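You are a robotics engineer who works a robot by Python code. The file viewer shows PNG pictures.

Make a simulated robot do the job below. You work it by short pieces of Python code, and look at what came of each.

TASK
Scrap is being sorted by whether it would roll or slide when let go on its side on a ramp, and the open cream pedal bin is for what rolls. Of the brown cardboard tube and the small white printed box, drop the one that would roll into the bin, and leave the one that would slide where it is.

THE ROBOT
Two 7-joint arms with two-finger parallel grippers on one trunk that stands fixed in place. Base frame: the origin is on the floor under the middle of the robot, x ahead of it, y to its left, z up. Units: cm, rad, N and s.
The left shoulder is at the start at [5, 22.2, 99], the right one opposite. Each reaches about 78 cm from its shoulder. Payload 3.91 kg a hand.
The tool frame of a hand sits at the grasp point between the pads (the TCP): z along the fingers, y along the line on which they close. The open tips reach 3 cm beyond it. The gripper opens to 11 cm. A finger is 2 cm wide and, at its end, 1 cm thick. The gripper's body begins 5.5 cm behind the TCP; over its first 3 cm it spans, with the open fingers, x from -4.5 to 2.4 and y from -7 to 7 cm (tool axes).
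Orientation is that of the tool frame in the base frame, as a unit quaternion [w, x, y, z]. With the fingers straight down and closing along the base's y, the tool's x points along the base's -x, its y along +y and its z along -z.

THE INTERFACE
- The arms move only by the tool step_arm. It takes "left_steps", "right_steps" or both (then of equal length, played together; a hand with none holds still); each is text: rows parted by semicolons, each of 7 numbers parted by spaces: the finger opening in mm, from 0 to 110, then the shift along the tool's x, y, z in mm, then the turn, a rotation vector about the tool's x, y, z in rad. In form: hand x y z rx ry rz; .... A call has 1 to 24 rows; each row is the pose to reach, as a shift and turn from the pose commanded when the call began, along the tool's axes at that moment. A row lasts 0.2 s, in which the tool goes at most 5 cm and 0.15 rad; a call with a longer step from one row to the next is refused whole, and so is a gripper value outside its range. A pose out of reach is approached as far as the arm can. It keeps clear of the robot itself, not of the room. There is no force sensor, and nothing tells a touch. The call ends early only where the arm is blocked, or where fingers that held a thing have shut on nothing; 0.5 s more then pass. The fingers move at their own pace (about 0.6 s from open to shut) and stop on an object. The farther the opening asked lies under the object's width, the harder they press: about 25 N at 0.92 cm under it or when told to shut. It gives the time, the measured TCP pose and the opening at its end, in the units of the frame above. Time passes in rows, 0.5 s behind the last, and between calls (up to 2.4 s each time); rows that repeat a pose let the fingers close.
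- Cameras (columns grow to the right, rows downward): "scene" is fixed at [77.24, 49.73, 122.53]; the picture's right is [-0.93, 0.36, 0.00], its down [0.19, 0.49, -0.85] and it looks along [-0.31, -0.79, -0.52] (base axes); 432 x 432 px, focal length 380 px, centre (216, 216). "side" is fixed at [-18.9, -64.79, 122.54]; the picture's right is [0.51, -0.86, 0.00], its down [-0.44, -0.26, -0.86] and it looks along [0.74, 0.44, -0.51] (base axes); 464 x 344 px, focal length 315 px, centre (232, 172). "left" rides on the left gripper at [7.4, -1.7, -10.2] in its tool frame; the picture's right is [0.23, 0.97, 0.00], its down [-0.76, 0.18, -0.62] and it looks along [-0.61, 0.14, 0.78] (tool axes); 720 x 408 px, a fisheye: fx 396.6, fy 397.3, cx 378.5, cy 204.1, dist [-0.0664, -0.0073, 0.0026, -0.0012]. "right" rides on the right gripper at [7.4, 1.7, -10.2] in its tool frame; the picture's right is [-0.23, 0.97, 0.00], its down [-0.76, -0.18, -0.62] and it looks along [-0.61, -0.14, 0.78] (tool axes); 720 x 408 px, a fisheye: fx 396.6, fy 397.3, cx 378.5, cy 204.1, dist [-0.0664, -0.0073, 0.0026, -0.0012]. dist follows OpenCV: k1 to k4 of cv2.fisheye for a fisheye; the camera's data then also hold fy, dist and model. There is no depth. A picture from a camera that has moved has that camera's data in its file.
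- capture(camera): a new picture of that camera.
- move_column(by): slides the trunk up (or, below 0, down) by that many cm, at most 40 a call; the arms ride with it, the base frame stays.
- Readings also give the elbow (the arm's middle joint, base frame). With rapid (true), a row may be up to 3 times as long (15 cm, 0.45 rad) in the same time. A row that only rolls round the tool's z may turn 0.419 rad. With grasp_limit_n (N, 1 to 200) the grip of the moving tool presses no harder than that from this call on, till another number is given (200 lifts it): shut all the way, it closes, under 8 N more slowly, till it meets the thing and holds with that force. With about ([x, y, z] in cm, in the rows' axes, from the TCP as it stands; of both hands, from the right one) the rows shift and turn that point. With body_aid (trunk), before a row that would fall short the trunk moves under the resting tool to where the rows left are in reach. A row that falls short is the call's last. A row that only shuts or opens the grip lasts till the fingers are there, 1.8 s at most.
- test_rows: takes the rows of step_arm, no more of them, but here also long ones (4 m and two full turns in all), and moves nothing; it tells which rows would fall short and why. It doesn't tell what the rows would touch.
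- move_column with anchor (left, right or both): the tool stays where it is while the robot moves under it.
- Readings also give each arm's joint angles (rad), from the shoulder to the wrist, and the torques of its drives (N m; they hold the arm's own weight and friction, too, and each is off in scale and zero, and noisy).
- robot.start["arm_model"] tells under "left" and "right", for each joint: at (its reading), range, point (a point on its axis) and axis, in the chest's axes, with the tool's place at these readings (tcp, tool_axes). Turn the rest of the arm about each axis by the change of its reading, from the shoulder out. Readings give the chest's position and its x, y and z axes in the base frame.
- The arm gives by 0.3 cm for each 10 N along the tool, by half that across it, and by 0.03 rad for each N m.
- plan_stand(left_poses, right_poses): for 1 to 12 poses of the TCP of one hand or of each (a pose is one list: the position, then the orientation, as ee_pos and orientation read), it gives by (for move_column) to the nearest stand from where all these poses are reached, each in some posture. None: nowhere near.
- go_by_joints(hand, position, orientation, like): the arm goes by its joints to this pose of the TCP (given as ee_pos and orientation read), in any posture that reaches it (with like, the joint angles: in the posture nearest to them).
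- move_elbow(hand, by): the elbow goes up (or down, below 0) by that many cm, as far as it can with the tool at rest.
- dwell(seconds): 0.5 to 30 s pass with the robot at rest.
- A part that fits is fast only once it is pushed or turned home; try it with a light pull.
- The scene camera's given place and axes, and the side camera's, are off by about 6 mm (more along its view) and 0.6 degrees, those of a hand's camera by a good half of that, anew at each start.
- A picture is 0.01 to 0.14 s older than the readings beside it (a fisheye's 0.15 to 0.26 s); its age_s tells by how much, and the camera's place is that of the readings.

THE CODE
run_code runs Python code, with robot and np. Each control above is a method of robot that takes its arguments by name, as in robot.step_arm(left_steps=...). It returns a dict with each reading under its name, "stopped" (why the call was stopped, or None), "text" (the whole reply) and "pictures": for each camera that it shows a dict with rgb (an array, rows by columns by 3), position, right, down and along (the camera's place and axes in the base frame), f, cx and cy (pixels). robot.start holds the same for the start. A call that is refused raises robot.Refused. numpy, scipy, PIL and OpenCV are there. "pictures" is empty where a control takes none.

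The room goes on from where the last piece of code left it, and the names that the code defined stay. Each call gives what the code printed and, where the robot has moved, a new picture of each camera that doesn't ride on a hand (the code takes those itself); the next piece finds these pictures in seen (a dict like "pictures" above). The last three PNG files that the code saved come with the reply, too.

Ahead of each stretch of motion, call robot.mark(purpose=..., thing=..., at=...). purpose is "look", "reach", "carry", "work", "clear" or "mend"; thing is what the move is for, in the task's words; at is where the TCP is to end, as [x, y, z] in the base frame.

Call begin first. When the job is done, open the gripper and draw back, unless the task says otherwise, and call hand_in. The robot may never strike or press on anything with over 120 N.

Request:
begin()

```text
The code runs in /workdir/runs/start0.
time_s: 0.0
left_ee_pos: [33.94, -3.47, 110.46]
left_orientation: [0.0, 0.0, 1.0, 0.0]
left_grip_width: 10.99
left_joint angles: [2.168, 0.051, -1.26, 1.288, -1.035, 2.011, -1.686]
left_joint torques: [10.12, 1.67, 4.53, -3.23, 0.15, -0.23, -0.03]
left_elbow: [29.08, 21.67, 116.35]
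right_ee_pos: [32.92, -34.27, 100.59]
right_orientation: [0.0, 0.001, 1.0, 0.0]
right_grip_width: 10.99
right_joint angles: [-0.059, 2.096, 0.457, 1.929, -0.941, 1.702, -2.601]
right_joint torques: [5.28, 7.48, 4.33, -3.48, -0.03, 0.03, 0.04]
right_elbow: [7.86, -47.62, 114.82]
trunk travel left (down, up): [-23.2, 25.0]
chest position: [0.05, -0.07, 99.01]
chest axes: [[1.0, 0.0, 0.0], [0.0, 1.0, 0.0], [0.0, 0.0, 1.0]]
at 0 s; pictures: scene, side
```

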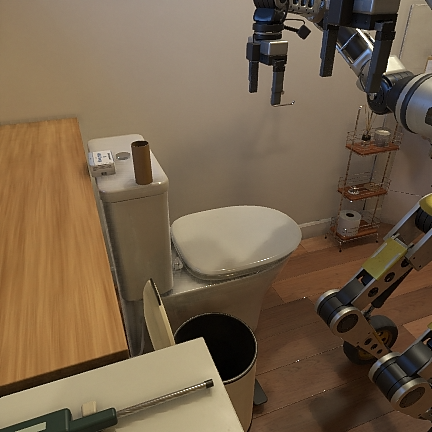

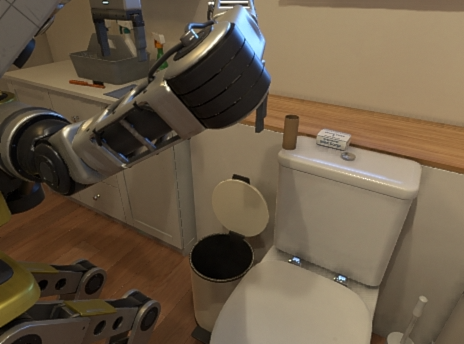

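```python
from PIL import Image
import cv2
print(robot.start.keys())
P=robot.start['pictures']
for k,v in P.items():
    print(k,{a:b for a,b in v.items() if a!='rgb'})
    im=Image.fromarray(v['rgb']); im.resize((im.width*3,im.height*3),Image.LANCZOS).save(f'{k}0.png')
L=robot.capture(camera='left')['pictures']['left'];R=robot.capture(camera='right')['pictures']['right']
for v in (L,R): print({a:b for a,b in v.items() if a!='rgb'})
Image.fromarray(np.vstack([L['rgb'],R['rgb']])).resize((1080,1224),Image.LANCZOS).save('h.png')
print(robot.start['arm_model'])
```

```text
dict_keys(['stopped', 'text', 'time_s', 'left_ee_pos', 'left_orientation', 'left_grip_width', 'left_joint angles', 'left_joint torques', 'left_elbow', 'right_ee_pos', 'right_orientation', 'right_grip_width', 'right_joint angles', 'right_joint torques', 'right_elbow', 'trunk travel left (down, up)', 'chest position', 'chest axes', 'pictures', 'arm_model'])
scene {'position': array([ 77.24,  49.73, 122.53]), 'right': array([-0.9315,  0.3638,  0.    ]), 'down': array([ 0.1909,  0.4888, -0.8512]), 'along': array([-0.3097, -0.7929, -0.5248]), 'f': 379.8, 'cx': 216.0, 'cy': 216.0, 'age_s': 0.086}
right {'position': array([ 25.57, -32.45, 110.69]), 'right': array([0.2287, 0.9735, 0.0014]), 'down': array([ 0.7615, -0.1799,  0.6227]), 'along': array([ 0.6064, -0.1413, -0.7825]), 'f': 396.6, 'cx': 378.5, 'cy': 204.1, 'fy': 397.3, 'dist': array([-0.0664, -0.0073,  0.0026, -0.0012]), 'model': 'fisheye', 'age_s': 0.181}
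left {'position': array([ 26.46,  -5.1 , 120.64]), 'right': array([-2.261e-01,  9.741e-01, -2.000e-04]), 'down': array([0.7614, 0.1768, 0.6236]), 'along': array([ 0.6075,  0.141 , -0.7817]), 'f': 396.6, 'cx': 378.5, 'cy': 204.1, 'fy': 397.3, 'dist': array([-0.0664, -0.0073,  0.0026, -0.0012]), 'model': 'fisheye', 'age_s': 0.189}
side {'position': array([-18.9 , -64.79, 122.54]), 'right': array([ 0.5073, -0.8618,  0.    ]), 'down': array([-0.4398, -0.2589, -0.86  ]), 'along': array([ 0.7411,  0.4363, -0.5103]), 'f': 314.9, 'cx': 232.0, 'cy': 172.0, 'age_s': 0.084}
{'position': array([ 26.46,  -5.1 , 120.64]), 'right': array([-2.261e-01,  9.741e-01, -2.000e-04]), 'down': array([0.7614, 0.1768, 0.6236]), 'along': array([ 0.6075,  0.141 , -0.7817]), 'f': 396.6, 'cx': 378.5, 'cy': 204.1, 'fy': 397.3, 'dist': array([-0.0664, -0.0073,  0.0026, -0.0012]), 'model': 'fisheye', 'age_s': 0.189}
{'position': array([ 25.57, -32.45, 110.69]), 'right': array([0.2287, 0.9735, 0.0014]), 'down': array([ 0.7615, -0.1799,  0.6227]), 'along': array([ 0.6064, -0.1413, -0.7825]), 'f': 396.6, 'cx': 378.5, 'cy': 204.1, 'fy': 397.3, 'dist': array([-0.0664, -0.0073,  0.0026, -0.0012]), 'model': 'fisheye', 'age_s': 0.181}
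{'left': {'at': [2.16822, 0.05061, -1.26048, 1.28735, -1.0355, 2.00992, -1.68564], 'range': [[-1.15192, 2.96706], [-0.40143, 2.56563], [-2.56563, 2.56563], [0.03491, 2.51327], [-2.86234, 2.86234], [-2.00713, 2.00713], [-3.00197, 3.00197]], 'point': [[5.0, 15.78, 0.0], [5.0, 22.22, 0.0], [12.37, 22.68, 5.02], [29.31, 21.83, 17.28], [31.93, 14.17, 22.12], [33.97, -3.43, 30.46], [33.97, -3.44, 24.96]], 'axis': [[0.0, -1.0, 0.0], [-0.5625, 0.0, 0.8268], [-0.8257, -0.0506, -0.5618], [0.5484, -0.305, -0.7786], [-0.1042, 0.8989, -0.4255], [0.9934, 0.1149, -0.0004], [0.0004, 0.0005, 1.0]], 'slides': [False, False, False, False, False, False, False], 'tcp': [33.96, -3.44, 11.46], 'tool_axes': [[-1.0, -0.0003, 0.0004], [-0.0003, 1.0, -0.0005], [-0.0004, -0.0005, -1.0]]}, 'right': {'at': [-0.06021, 2.09666, 0.4571, 1.92876, -0.94091, 1.70152, -2.60037], 'range': [[-1.15192, 2.96706], [-0.40143, 2.56563], [-2.56563, 2.56563], [0.03491, 2.51327], [-2.86234, 2.86234], [-2.00713, 2.00713], [-3.00197, 3.00197]], 'point': [[5.0, -15.78, 0.0], [5.0, -22.22, 0.0], [5.27, -29.95, 4.47], [7.74, -47.52, 15.57], [16.27, -44.28, 17.94], [32.91, -34.28, 20.5], [32.91, -34.28, 15.0]], 'axis': [[0.0, -1.0, 0.0], [-0.9982, 0.0, 0.0602], [0.0302, -0.8649, 0.5011], [-0.3939, 0.4505, 0.8012], [0.8498, 0.5106, 0.1307], [-0.515, 0.8572, 0.0001], [0.0002, 0.0003, -1.0]], 'slides': [False, False, False, False, False, False, False], 'tcp': [32.92, -34.27, 1.5], 'tool_axes': [[-1.0, 0.0002, -0.0002], [0.0002, 1.0, 0.0003], [0.0002, 0.0003, -1.0]]}}
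at 0 s; pictures: scene0.png, side0.png, h.png
```

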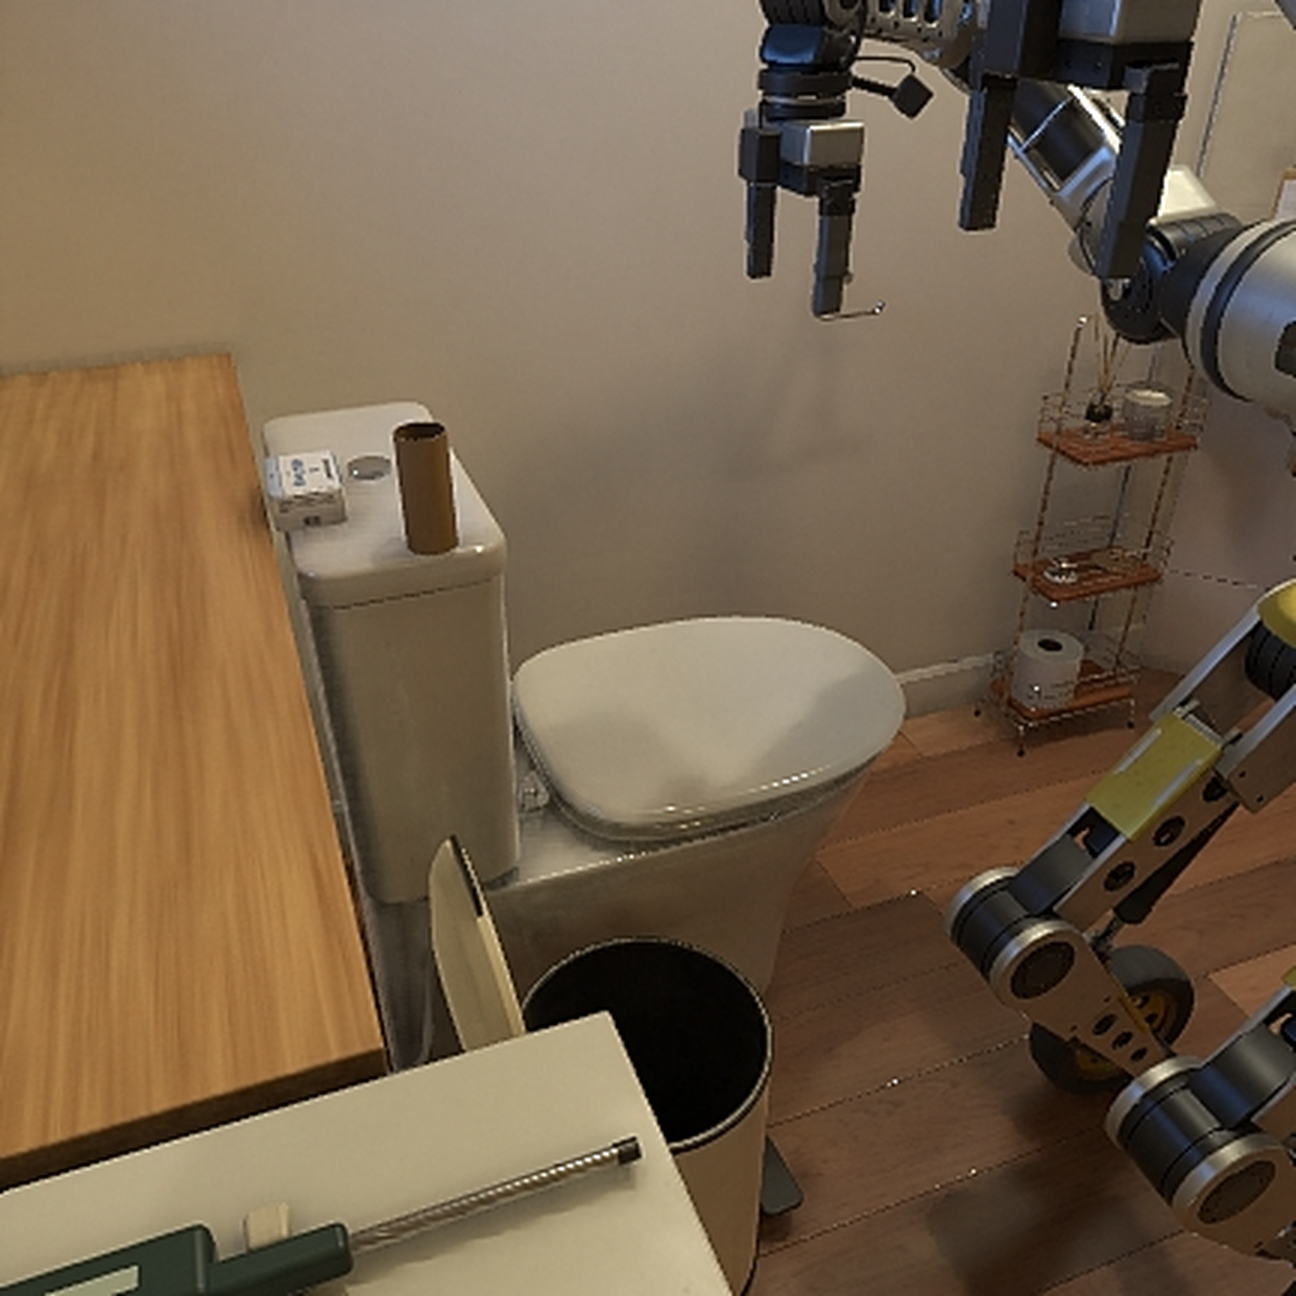

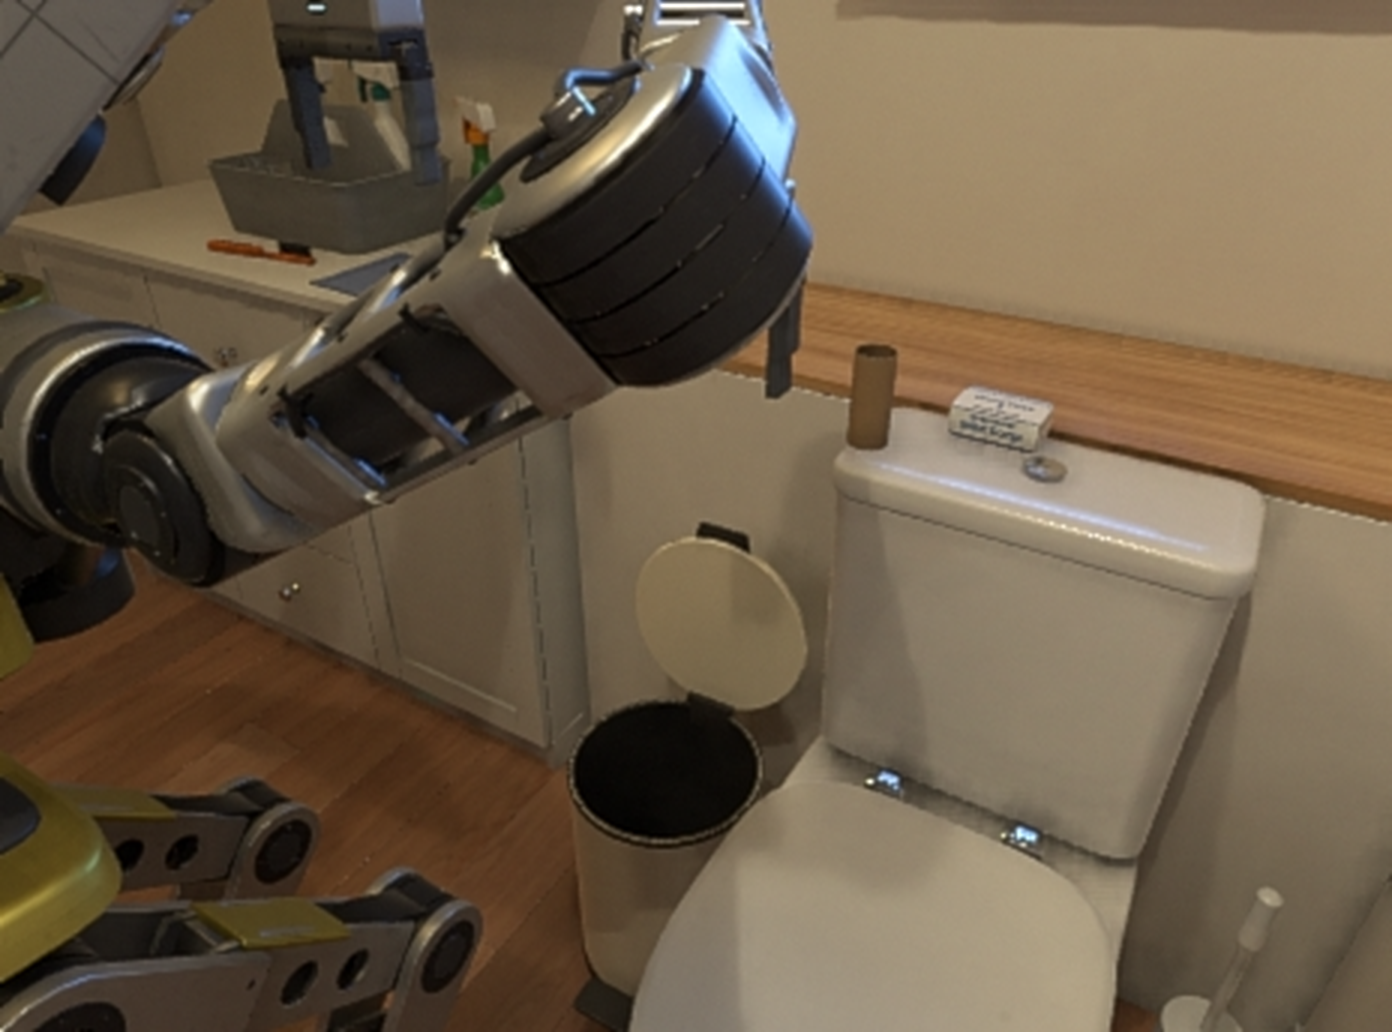

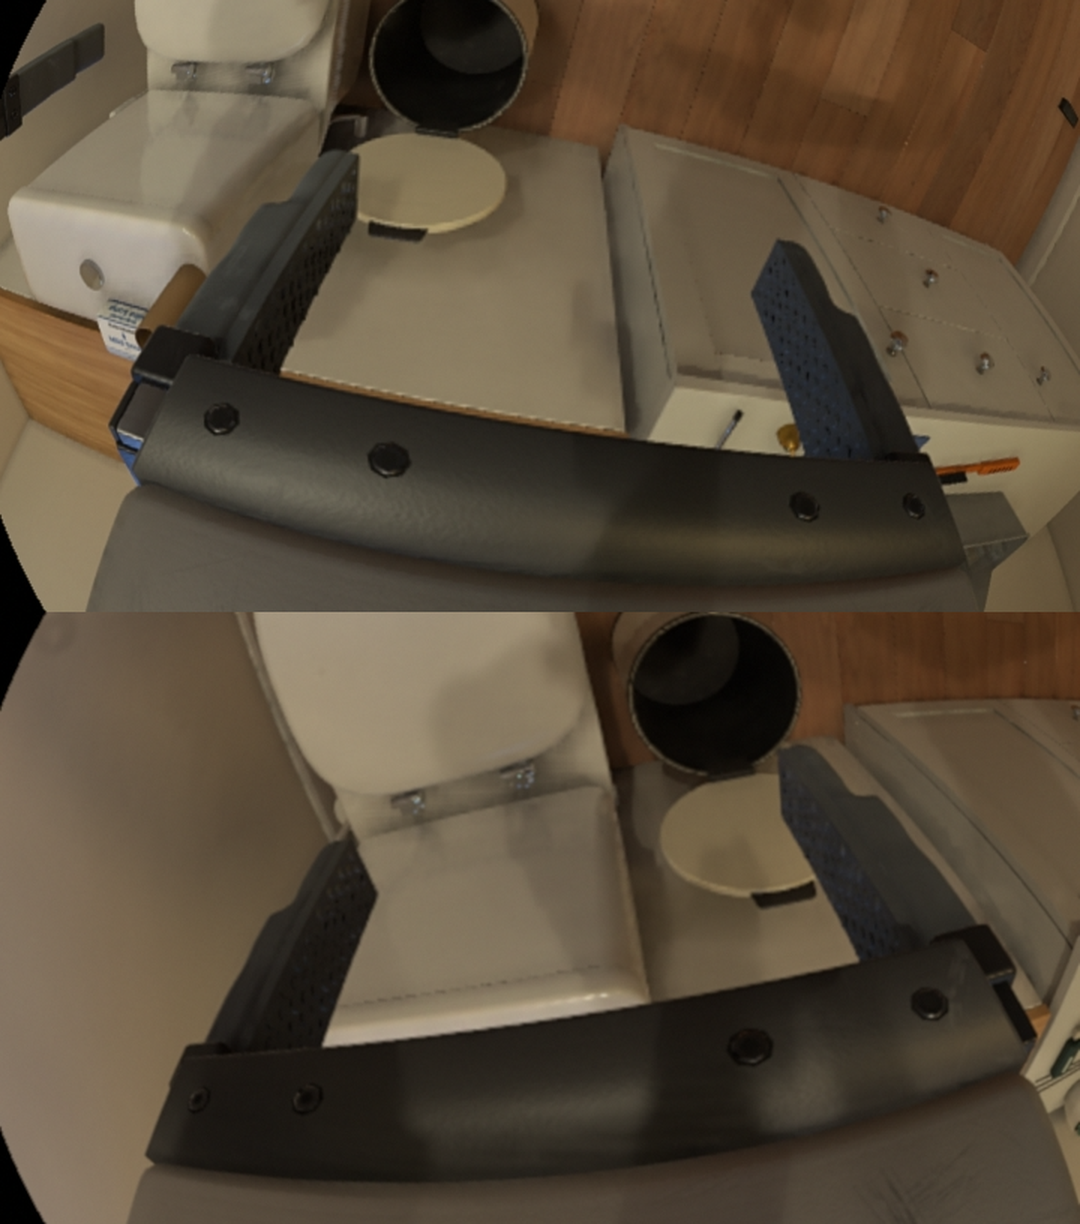

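```python
def ray(c,u,v):
    if c.get('model')=='fisheye':
        K=np.array([[c['f'],0,c['cx']],[0,c['fy'],c['cy']],[0,0,1]])
        x,y=cv2.fisheye.undistortPoints(np.array([[[u,v]]],float),K,np.array(c['dist']))[0,0]
    else: x,y=(u-c['cx'])/c['f'],(v-c['cy'])/c['f']
    d=x*c['right']+y*c['down']+c['along']; return np.array(c['position']),d/np.linalg.norm(d)
def proj(c,p):
    p=np.atleast_2d(p)-c['position']; q=np.c_[p@c['right'],p@c['down'],p@c['along']]
    if c.get('model')=='fisheye':
        r=np.hypot(q[:,0],q[:,1]); t=np.arctan2(r,q[:,2]); k=c['dist']
        td=t*(1+k[0]*t**2+k[1]*t**4+k[2]*t**6+k[3]*t**8)
        return np.c_[c['cx']+c['f']*td*q[:,0]/r,c['cy']+c['fy']*td*q[:,1]/r]
    return np.c_[c['cx']+c['f']*q[:,0]/q[:,2],c['cy']+c['f']*q[:,1]/q[:,2]]
def tri(*rs):
    A=sum(np.eye(3)-np.outer(d,d) for o,d in rs); b=sum((np.eye(3)-np.outer(d,d))@o for o,d in rs)
    p=np.linalg.solve(A,b); return p.round(2),[round(float(np.linalg.norm(np.cross(p-o,d))),2) for o,d in rs]
def onz(r,z): o,d=r; return o+d*(z-o[2])/d[2]
S,D=P['scene'],P['side']
print('top',tri(ray(S,420/3,430/3),ray(D,876/3,351/3)))
print('bot',tri(ray(S,432/3,544/3),ray(D,867/3,441/3)))
print('button',tri(ray(S,369/3,467/3),ray(D,1044/3,467/3),ray(L,92/1.5,274/1.5)))
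print('box',tri(ray(S,303/3,473/3),ray(D,1003/3,404/3)))
print('bin',tri(ray(S,648/3,1040/3),ray(D,665/3,770/3),ray(L,449/1.5,55/1.5),ray(R,714/1.5,(692-612)/1.5)))
print('lidtop',tri(ray(S,466/3,872/3),ray(D,723/3,532/3),ray(L,397/1.5,235/1.5),ray(R,785/1.5,(898-612)/1.5)))
print('counter corner',tri(ray(S,608/3,1012/3),ray(L,676/1.5,388/1.5)))
def crop(c,x0,y0,x1,y1,s): return Image.fromarray(c['rgb'][y0:y1,x0:x1]).resize(((x1-x0)*s,(y1-y0)*s),Image.BICUBIC)
crop(S,80,125,180,205,10).save('a.png');crop(D,265,100,365,180,10).save('b.png');crop(L,40,160,160,260,8).save('c.png')
```

```text
top (array([ 62.97, -36.32,  90.18]), [0.13, 0.13])
bot (array([ 63.16, -36.16,  80.45]), [0.3, 0.3])
button (array([ 65.55, -52.6 ,  80.77]), [0.32, 0.55, 0.68])
box (array([ 71.69, -47.03,  83.74]), [0.19, 0.19])
bin (array([ 51.39, -17.89,  34.86]), [0.64, 1.2, 0.63, 0.38])
lidtop (array([ 66.7 , -17.39,  61.46]), [0.52, 0.97, 0.47, 0.32])
counter corner (array([65.73, 15.15, 80.1 ]), [0.01, 0.01])
at 0 s; pictures: a.png, b.png, c.png
```

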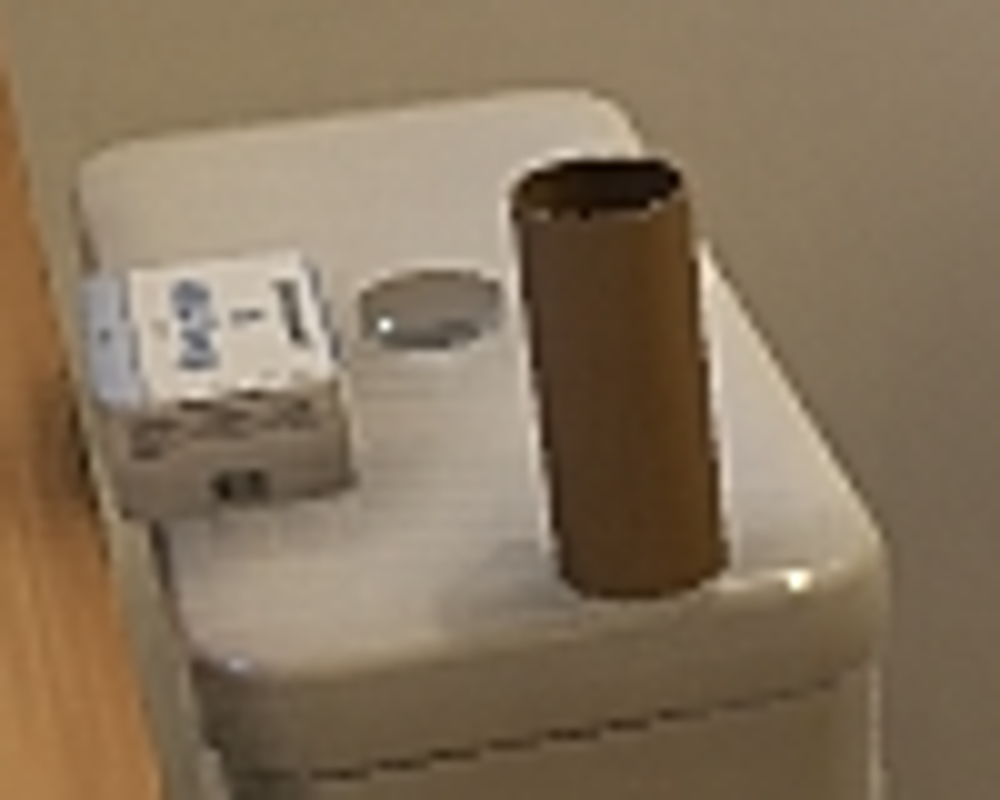

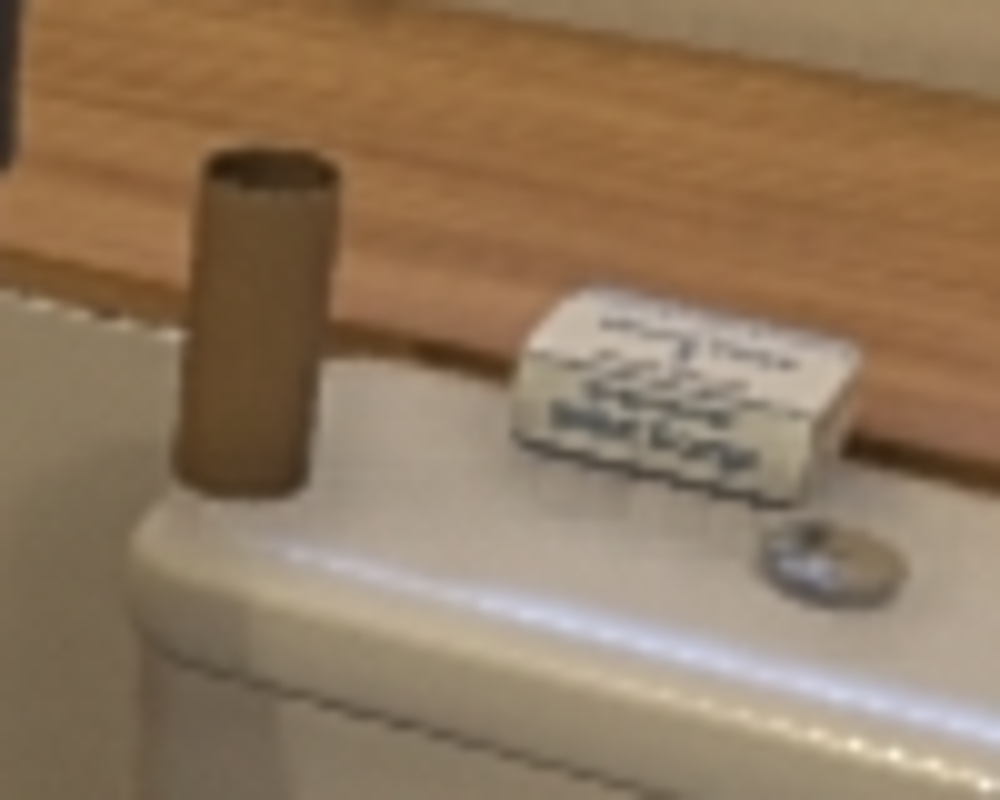

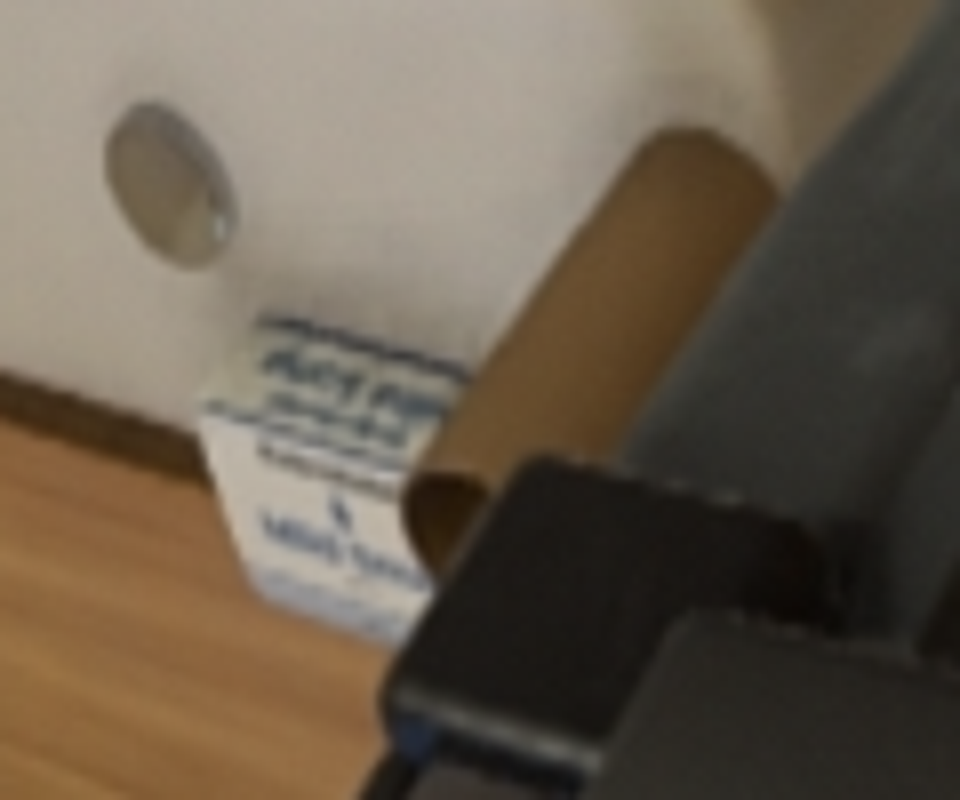

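```python
from scipy.spatial.transform import Rotation as Ro, Slerp
from PIL import ImageDraw
print('top',tri(ray(S,80+59.9-.5,125+18.8-.5),ray(D,265+27.2-.5,100+17.0-.5)))
print('bot',tri(ray(S,80+64.1-.5,125+56.5-.5),ray(D,265+24.1-.5,100+47.3-.5)))
def circ(c,r,n=60): a=np.linspace(0,2*np.pi,n); return np.array(c)+np.c_[r*np.cos(a),r*np.sin(a),0*a]
def overlay(c,curves,s=2):
    im=Image.fromarray(c['rgb']); im=im.resize((im.width*s,im.height*s),Image.LANCZOS); d=ImageDraw.Draw(im)
    for cv in curves: d.line([tuple((p+.5)*s) for p in proj(c,cv)],fill=(0,255,0),width=1)
    return im
cv=[circ([51.4,-17.9,35],11.6),circ([63.1,-36.3,90.3],2.15),circ([63.1,-36.3,80.4],2.15)]
a=overlay(S,cv);b=overlay(D,cv);W=Image.new('RGB',(a.width+b.width,a.height));W.paste(a,(0,0));W.paste(b,(a.width,0));W.save('a.png')
Image.fromarray(np.vstack([overlay(L,cv),overlay(R,cv)])).save('b.png')
def Rq(q): return Ro.from_quat([q[1],q[2],q[3],q[0]])
def tilt(deg): return Ro.from_euler('y',-deg,degrees=True)*Rq([0,0,1,0])
def rows(cur,poses):
    p0,R0=cur; out=[]
    for g,p,Rr in poses:
        d=R0.inv().apply(np.array(p)-p0)*10; rv=(R0.inv()*Rr).as_rotvec()
        out.append(f"{g:.1f} "+" ".join(f"{x:.2f}" for x in d)+" "+" ".join(f"{x:.4f}" for x in rv))
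    return "; ".join(out)
def ss(n): t=np.arange(1,n+1)/n; return t*t*(3-2*t)
def line(cur,p,Rr,g0,g1,n):
    sl=Slerp([0,1],Ro.concatenate([cur[1],Rr]))
    return [(g0+(g1-g0)*s,cur[0]+(np.array(p)-cur[0])*s,sl(s)) for s in ss(n)]
cur=(np.array(robot.start['right_ee_pos'],float),Rq(robot.start['right_orientation']))
RG=tilt(40); print(RG.as_matrix().round(2))
G=np.array([63.1,-36.3,87.2]); pre=G-10*RG.apply([0,0,1])
print(robot.test_rows(right_steps=rows(cur,[(85,pre,RG),(85,G,RG),(40,G+[-1,1,6],RG),(40,[52,-20,88],RG),(40,[51,-17.9,65],RG),(40,[51,-17.9,50],RG),(40,[51,-17.9,41],RG)]))['text'])
```

```text
top (array([ 63.13, -36.16,  90.26]), [0.12, 0.12])
bot (array([ 63.21, -36.05,  80.53]), [0.22, 0.22])
[[-0.77  0.    0.64]
 [ 0.    1.    0.  ]
 [-0.64  0.   -0.77]]
right hand would fall short: row 5, 6, 7 (row 5: joint 1, 2 at its end (1 is at the shoulder); short by 8.9 cm and 0.0 rad; another posture of the arm reaches the last pose; with body_aid the robot looks for a place from which the rows are in reach)
at 0 s; pictures: scene, side, a.png, b.png
```

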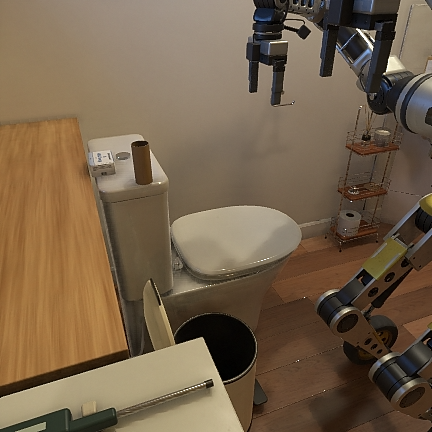

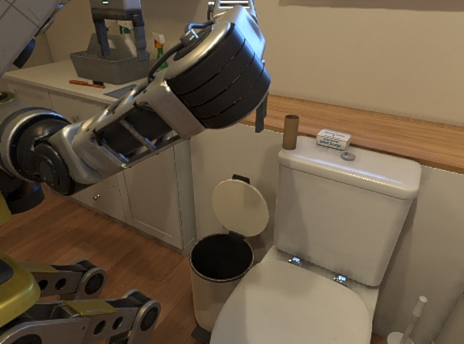

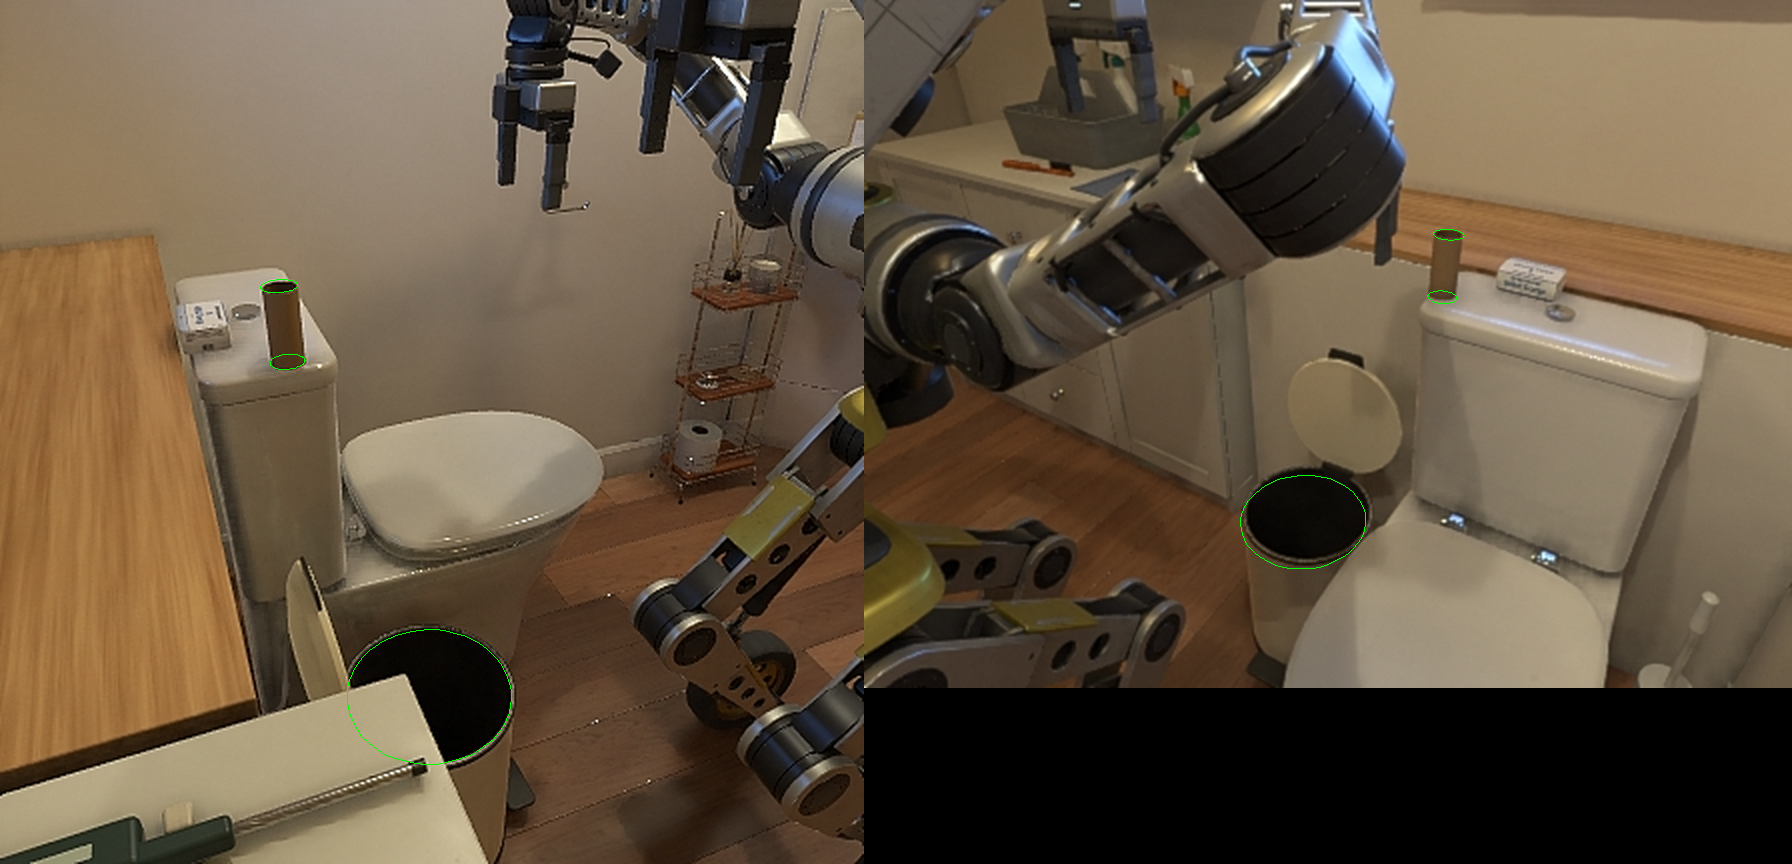

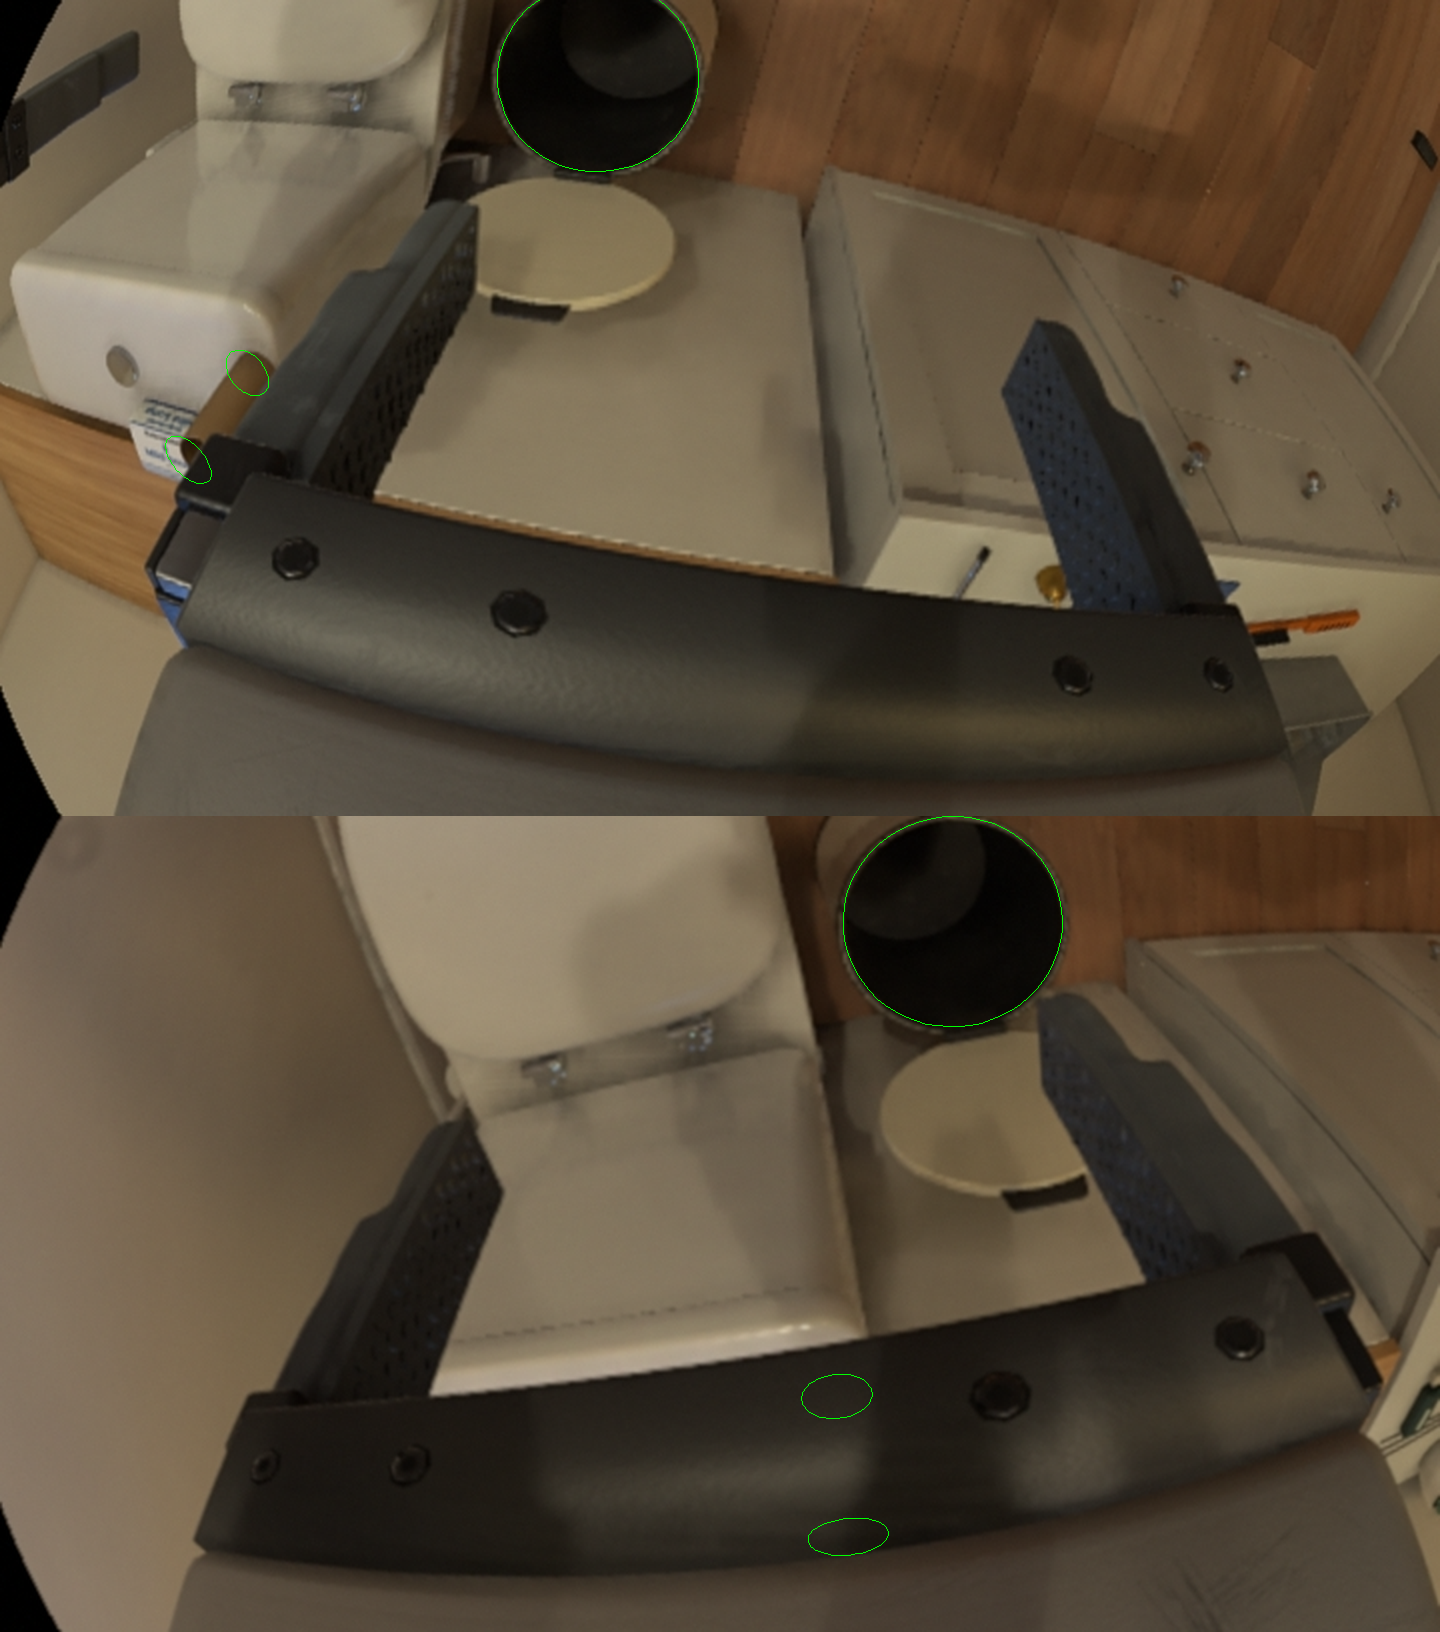

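```python
from scipy.optimize import least_squares
M=robot.start['arm_model']['right']; chest=np.array([0,0,99.])
at=np.array(M['at']); rng=np.array(M['range']); pts=np.array(M['point']); ax=np.array(M['axis']); ax/=np.linalg.norm(ax,axis=1)[:,None]
def fk(q):
    Rm=np.eye(3);t=np.zeros(3);J=[]
    for i in range(7):
        J.append(Rm@pts[i]+t+chest)
        r=Ro.from_rotvec(ax[i]*(q[i]-at[i])).as_matrix()
        t=t+Rm@(pts[i]-r@pts[i]); Rm=Rm@r
    return Rm@np.array(M['tcp'])+t+chest, Ro.from_matrix(Rm@np.array(M['tool_axes']).T), np.array(J)
def ik(p,Rr,q0):
    def f(q):
        a,b,_=fk(q); return np.r_[a-p,30*(b.inv()*Rr).as_rotvec(),0.02*(q-q0)]
    s=least_squares(f,np.clip(q0,rng[:,0]+.01,rng[:,1]-.01),bounds=(rng[:,0],rng[:,1])); return s.x,np.linalg.norm(s.fun[:6])
np.set_printoptions(suppress=True,precision=2,linewidth=160)
rs=np.random.RandomState(0);sol=[]
for i in range(60):
    q,e=ik(pre,RG,rs.uniform(rng[:,0],rng[:,1]))
    if e<.1: sol.append(q)
sol.sort(key=lambda q:np.linalg.norm(q-at))
for q in sol:
    path=np.array([fk(at+(q-at)*s)[0] for s in np.linspace(0,1,21)]); d=(pre-path[0]);d/=np.linalg.norm(d)
    print(q,round(np.linalg.norm(q-at),2),fk(q)[2][3],'dev',np.linalg.norm(np.cross(path-path[0],d),axis=1).max().round(1))
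```

```text
[-0.52  2.36  0.33  1.63 -1.21  0.61 -2.65] 1.28 [ 17.31 -42.72 116.84] dev 0.5
[-0.46  2.57  0.09  1.63 -0.81  0.43 -2.88] 1.52 [ 17.91 -38.28 120.57] dev 2.2
[ 1.05  0.82 -0.38  1.63 -2.27  1.67 -2.84] 2.34 [ 24.09 -43.4   90.23] dev 12.5
[ 1.04  0.79 -0.34  1.63 -2.3   1.69 -2.86] 2.36 [ 24.43 -42.85  89.68] dev 12.6
[ 1.02  0.74 -0.28  1.63 -2.35  1.73 -2.89] 2.39 [ 24.96 -41.95  88.89] dev 12.8
[ 1.33  1.04 -0.89  1.63 -2.    1.43 -2.69] 2.48 [ 21.13 -47.18  96.34] dev 12.0
[ 0.99  0.64 -0.16  1.63 -2.46  1.8  -2.98] 2.48 [ 26.17 -39.71  87.34] dev 13.2
[ 0.98  0.61 -0.13  1.63 -2.5   1.82 -3.  ] 2.52 [ 26.5  -39.06  86.98] dev 13.4
[ 1.67  1.12 -1.36  1.63 -1.85  1.26 -2.62] 2.89 [ 19.57 -48.19 100.89] dev 11.9
[ 1.7   1.12 -1.4   1.63 -1.84  1.24 -2.62] 2.93 [ 19.47 -48.22 101.22] dev 11.9
[ 2.05  1.11 -1.87  1.63 -1.71  1.09 -2.58] 3.45 [ 18.42 -48.1  105.35] dev 11.4
[ 2.52  0.93 -2.57  1.63 -1.42  0.78 -2.59] 4.28 [ 17.32 -45.39 113.18] dev 9.8
[ 1.51 -0.4   1.15  1.63 -0.89 -1.66 -1.04] 4.8 [ 33.11 -12.27  98.15] dev 41.7
[ 2.15 -0.4   2.    1.63 -1.42 -1.11 -1.29] 4.84 [ 29.04 -12.26 113.6 ] dev 45.7
[ 1.23 -0.21  0.74  1.63 -0.52 -1.88 -0.78] 4.85 [ 33.24 -17.44  90.66] dev 38.7
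[-0.56  2.28  0.45  1.63  1.82 -0.69  0.53] 4.85 [ 17.26 -44.17 115.06] dev 22.1
[-0.46  2.53  0.13  1.63  2.25 -0.46  0.31] 4.89 [ 17.76 -39.09 120.04] dev 21.4
[-0.46  2.57  0.09  1.63  2.33 -0.43  0.26] 4.9 [ 17.91 -38.28 120.58] dev 21.4
[-0.46  2.57  0.09  1.63  2.33 -0.43  0.26] 4.9 [ 17.91 -38.28 120.58] dev 21.4
[ 1.11 -0.03  0.51  1.63 -0.24 -1.96 -0.56] 4.91 [ 32.43 -22.22  87.27] dev 36.5
[-0.8   2.1   0.87  1.63  1.58 -0.93  0.57] 4.91 [ 17.68 -47.1  109.5 ] dev 23.8
[-0.81  2.1   0.87  1.63  1.57 -0.93  0.57] 4.91 [ 17.69 -47.13 109.41] dev 23.9
[ 1.08  0.02  0.45  1.63 -0.16 -1.98 -0.49] 4.93 [ 32.08 -23.73  86.57] dev 35.8
[ 1.04  0.11  0.36  1.63 -0.02 -1.99 -0.38] 4.96 [ 31.4  -26.26  85.71] dev 34.7
[ 0.98  0.33  0.15  1.63  0.29 -1.95 -0.13] 5.04 [ 29.47 -32.1   85.1 ] dev 32.1
[-1.15  2.02  1.36  1.63  1.41 -1.12  0.55] 5.05 [ 18.59 -48.18 104.59] dev 26.1
[ 0.97  0.48  0.01  1.63  0.49 -1.89  0.02] 5.08 [ 27.92 -35.98  85.75] dev 30.3
[ 0.97  0.56 -0.07  1.63  0.58 -1.85  0.09] 5.1 [ 27.07 -37.86  86.42] dev 29.4
[ 1.05  0.81 -0.38  1.63  0.87 -1.67  0.3 ] 5.17 [ 24.13 -43.34  90.16] dev 26.5
[ 1.05  0.82 -0.39  1.63  0.88 -1.67  0.31] 5.18 [ 24.01 -43.52  90.35] dev 26.4
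[ 1.31  1.03 -0.85  1.63  1.13 -1.44  0.45] 5.31 [ 21.27 -47.04  95.98] dev 23.4
[ 1.42  1.08 -1.02  1.63  1.19 -1.37  0.48] 5.38 [ 20.62 -47.61  97.69] dev 22.6
[ 1.66  1.12 -1.35  1.63  1.29 -1.26  0.52] 5.55 [ 19.6  -48.18 100.79] dev 20.8
[ 1.81  1.13 -1.55  1.63  1.34 -1.19  0.54] 5.66 [ 19.1  -48.27 102.53] dev 19.8
[ 2.15 -0.4   2.    1.63  1.73  1.11  1.86] 6.39 [ 29.04 -12.26 113.59] dev 34.7
[ 2.15 -0.4   2.    1.63  1.73  1.11  1.86] 6.39 [ 29.04 -12.26 113.59] dev 34.7
[ 1.51 -0.4   1.15  1.63  2.25  1.66  2.1 ] 6.45 [ 33.11 -12.27  98.16] dev 30.0
[ 1.51 -0.4   1.15  1.63  2.25  1.66  2.1 ] 6.45 [ 33.11 -12.27  98.16] dev 30.0
[ 1.51 -0.4   1.15  1.63  2.25  1.66  2.1 ] 6.45 [ 33.11 -12.27  98.16] dev 30.0
[ 2.49 -0.12  2.53  1.63  1.27  0.66  1.9 ] 6.48 [ 24.2  -19.82 121.7 ] dev 40.0
[ 2.52 -0.09  2.57  1.63  1.22  0.62  1.92] 6.5 [ 23.78 -20.69 122.13] dev 40.4
[ 2.52 -0.09  2.57  1.63  1.22  0.62  1.92] 6.5 [ 23.78 -20.69 122.13] dev 40.4
[ 2.52 -0.09  2.57  1.63  1.22  0.62  1.92] 6.5 [ 23.78 -20.69 122.13] dev 40.4
[ 2.52 -0.09  2.57  1.63  1.22  0.62  1.92] 6.5 [ 23.78 -20.69 122.13] dev 40.4
[ 2.52 -0.09  2.57  1.63  1.22  0.62  1.92] 6.5 [ 23.78 -20.69 122.13] dev 40.4
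[ 1.17 -0.13  0.63  1.63  2.75  1.93  2.46] 6.78 [ 32.94 -19.6   88.88] dev 29.3
[ 1.12 -0.06  0.54  1.63  2.86  1.96  2.55] 6.87 [ 32.57 -21.56  87.63] dev 29.5
[ 1.12 -0.06  0.54  1.63  2.86  1.96  2.55] 6.87 [ 32.57 -21.56  87.63] dev 29.5
at 0 s; pictures: none, as the robot has not moved
```

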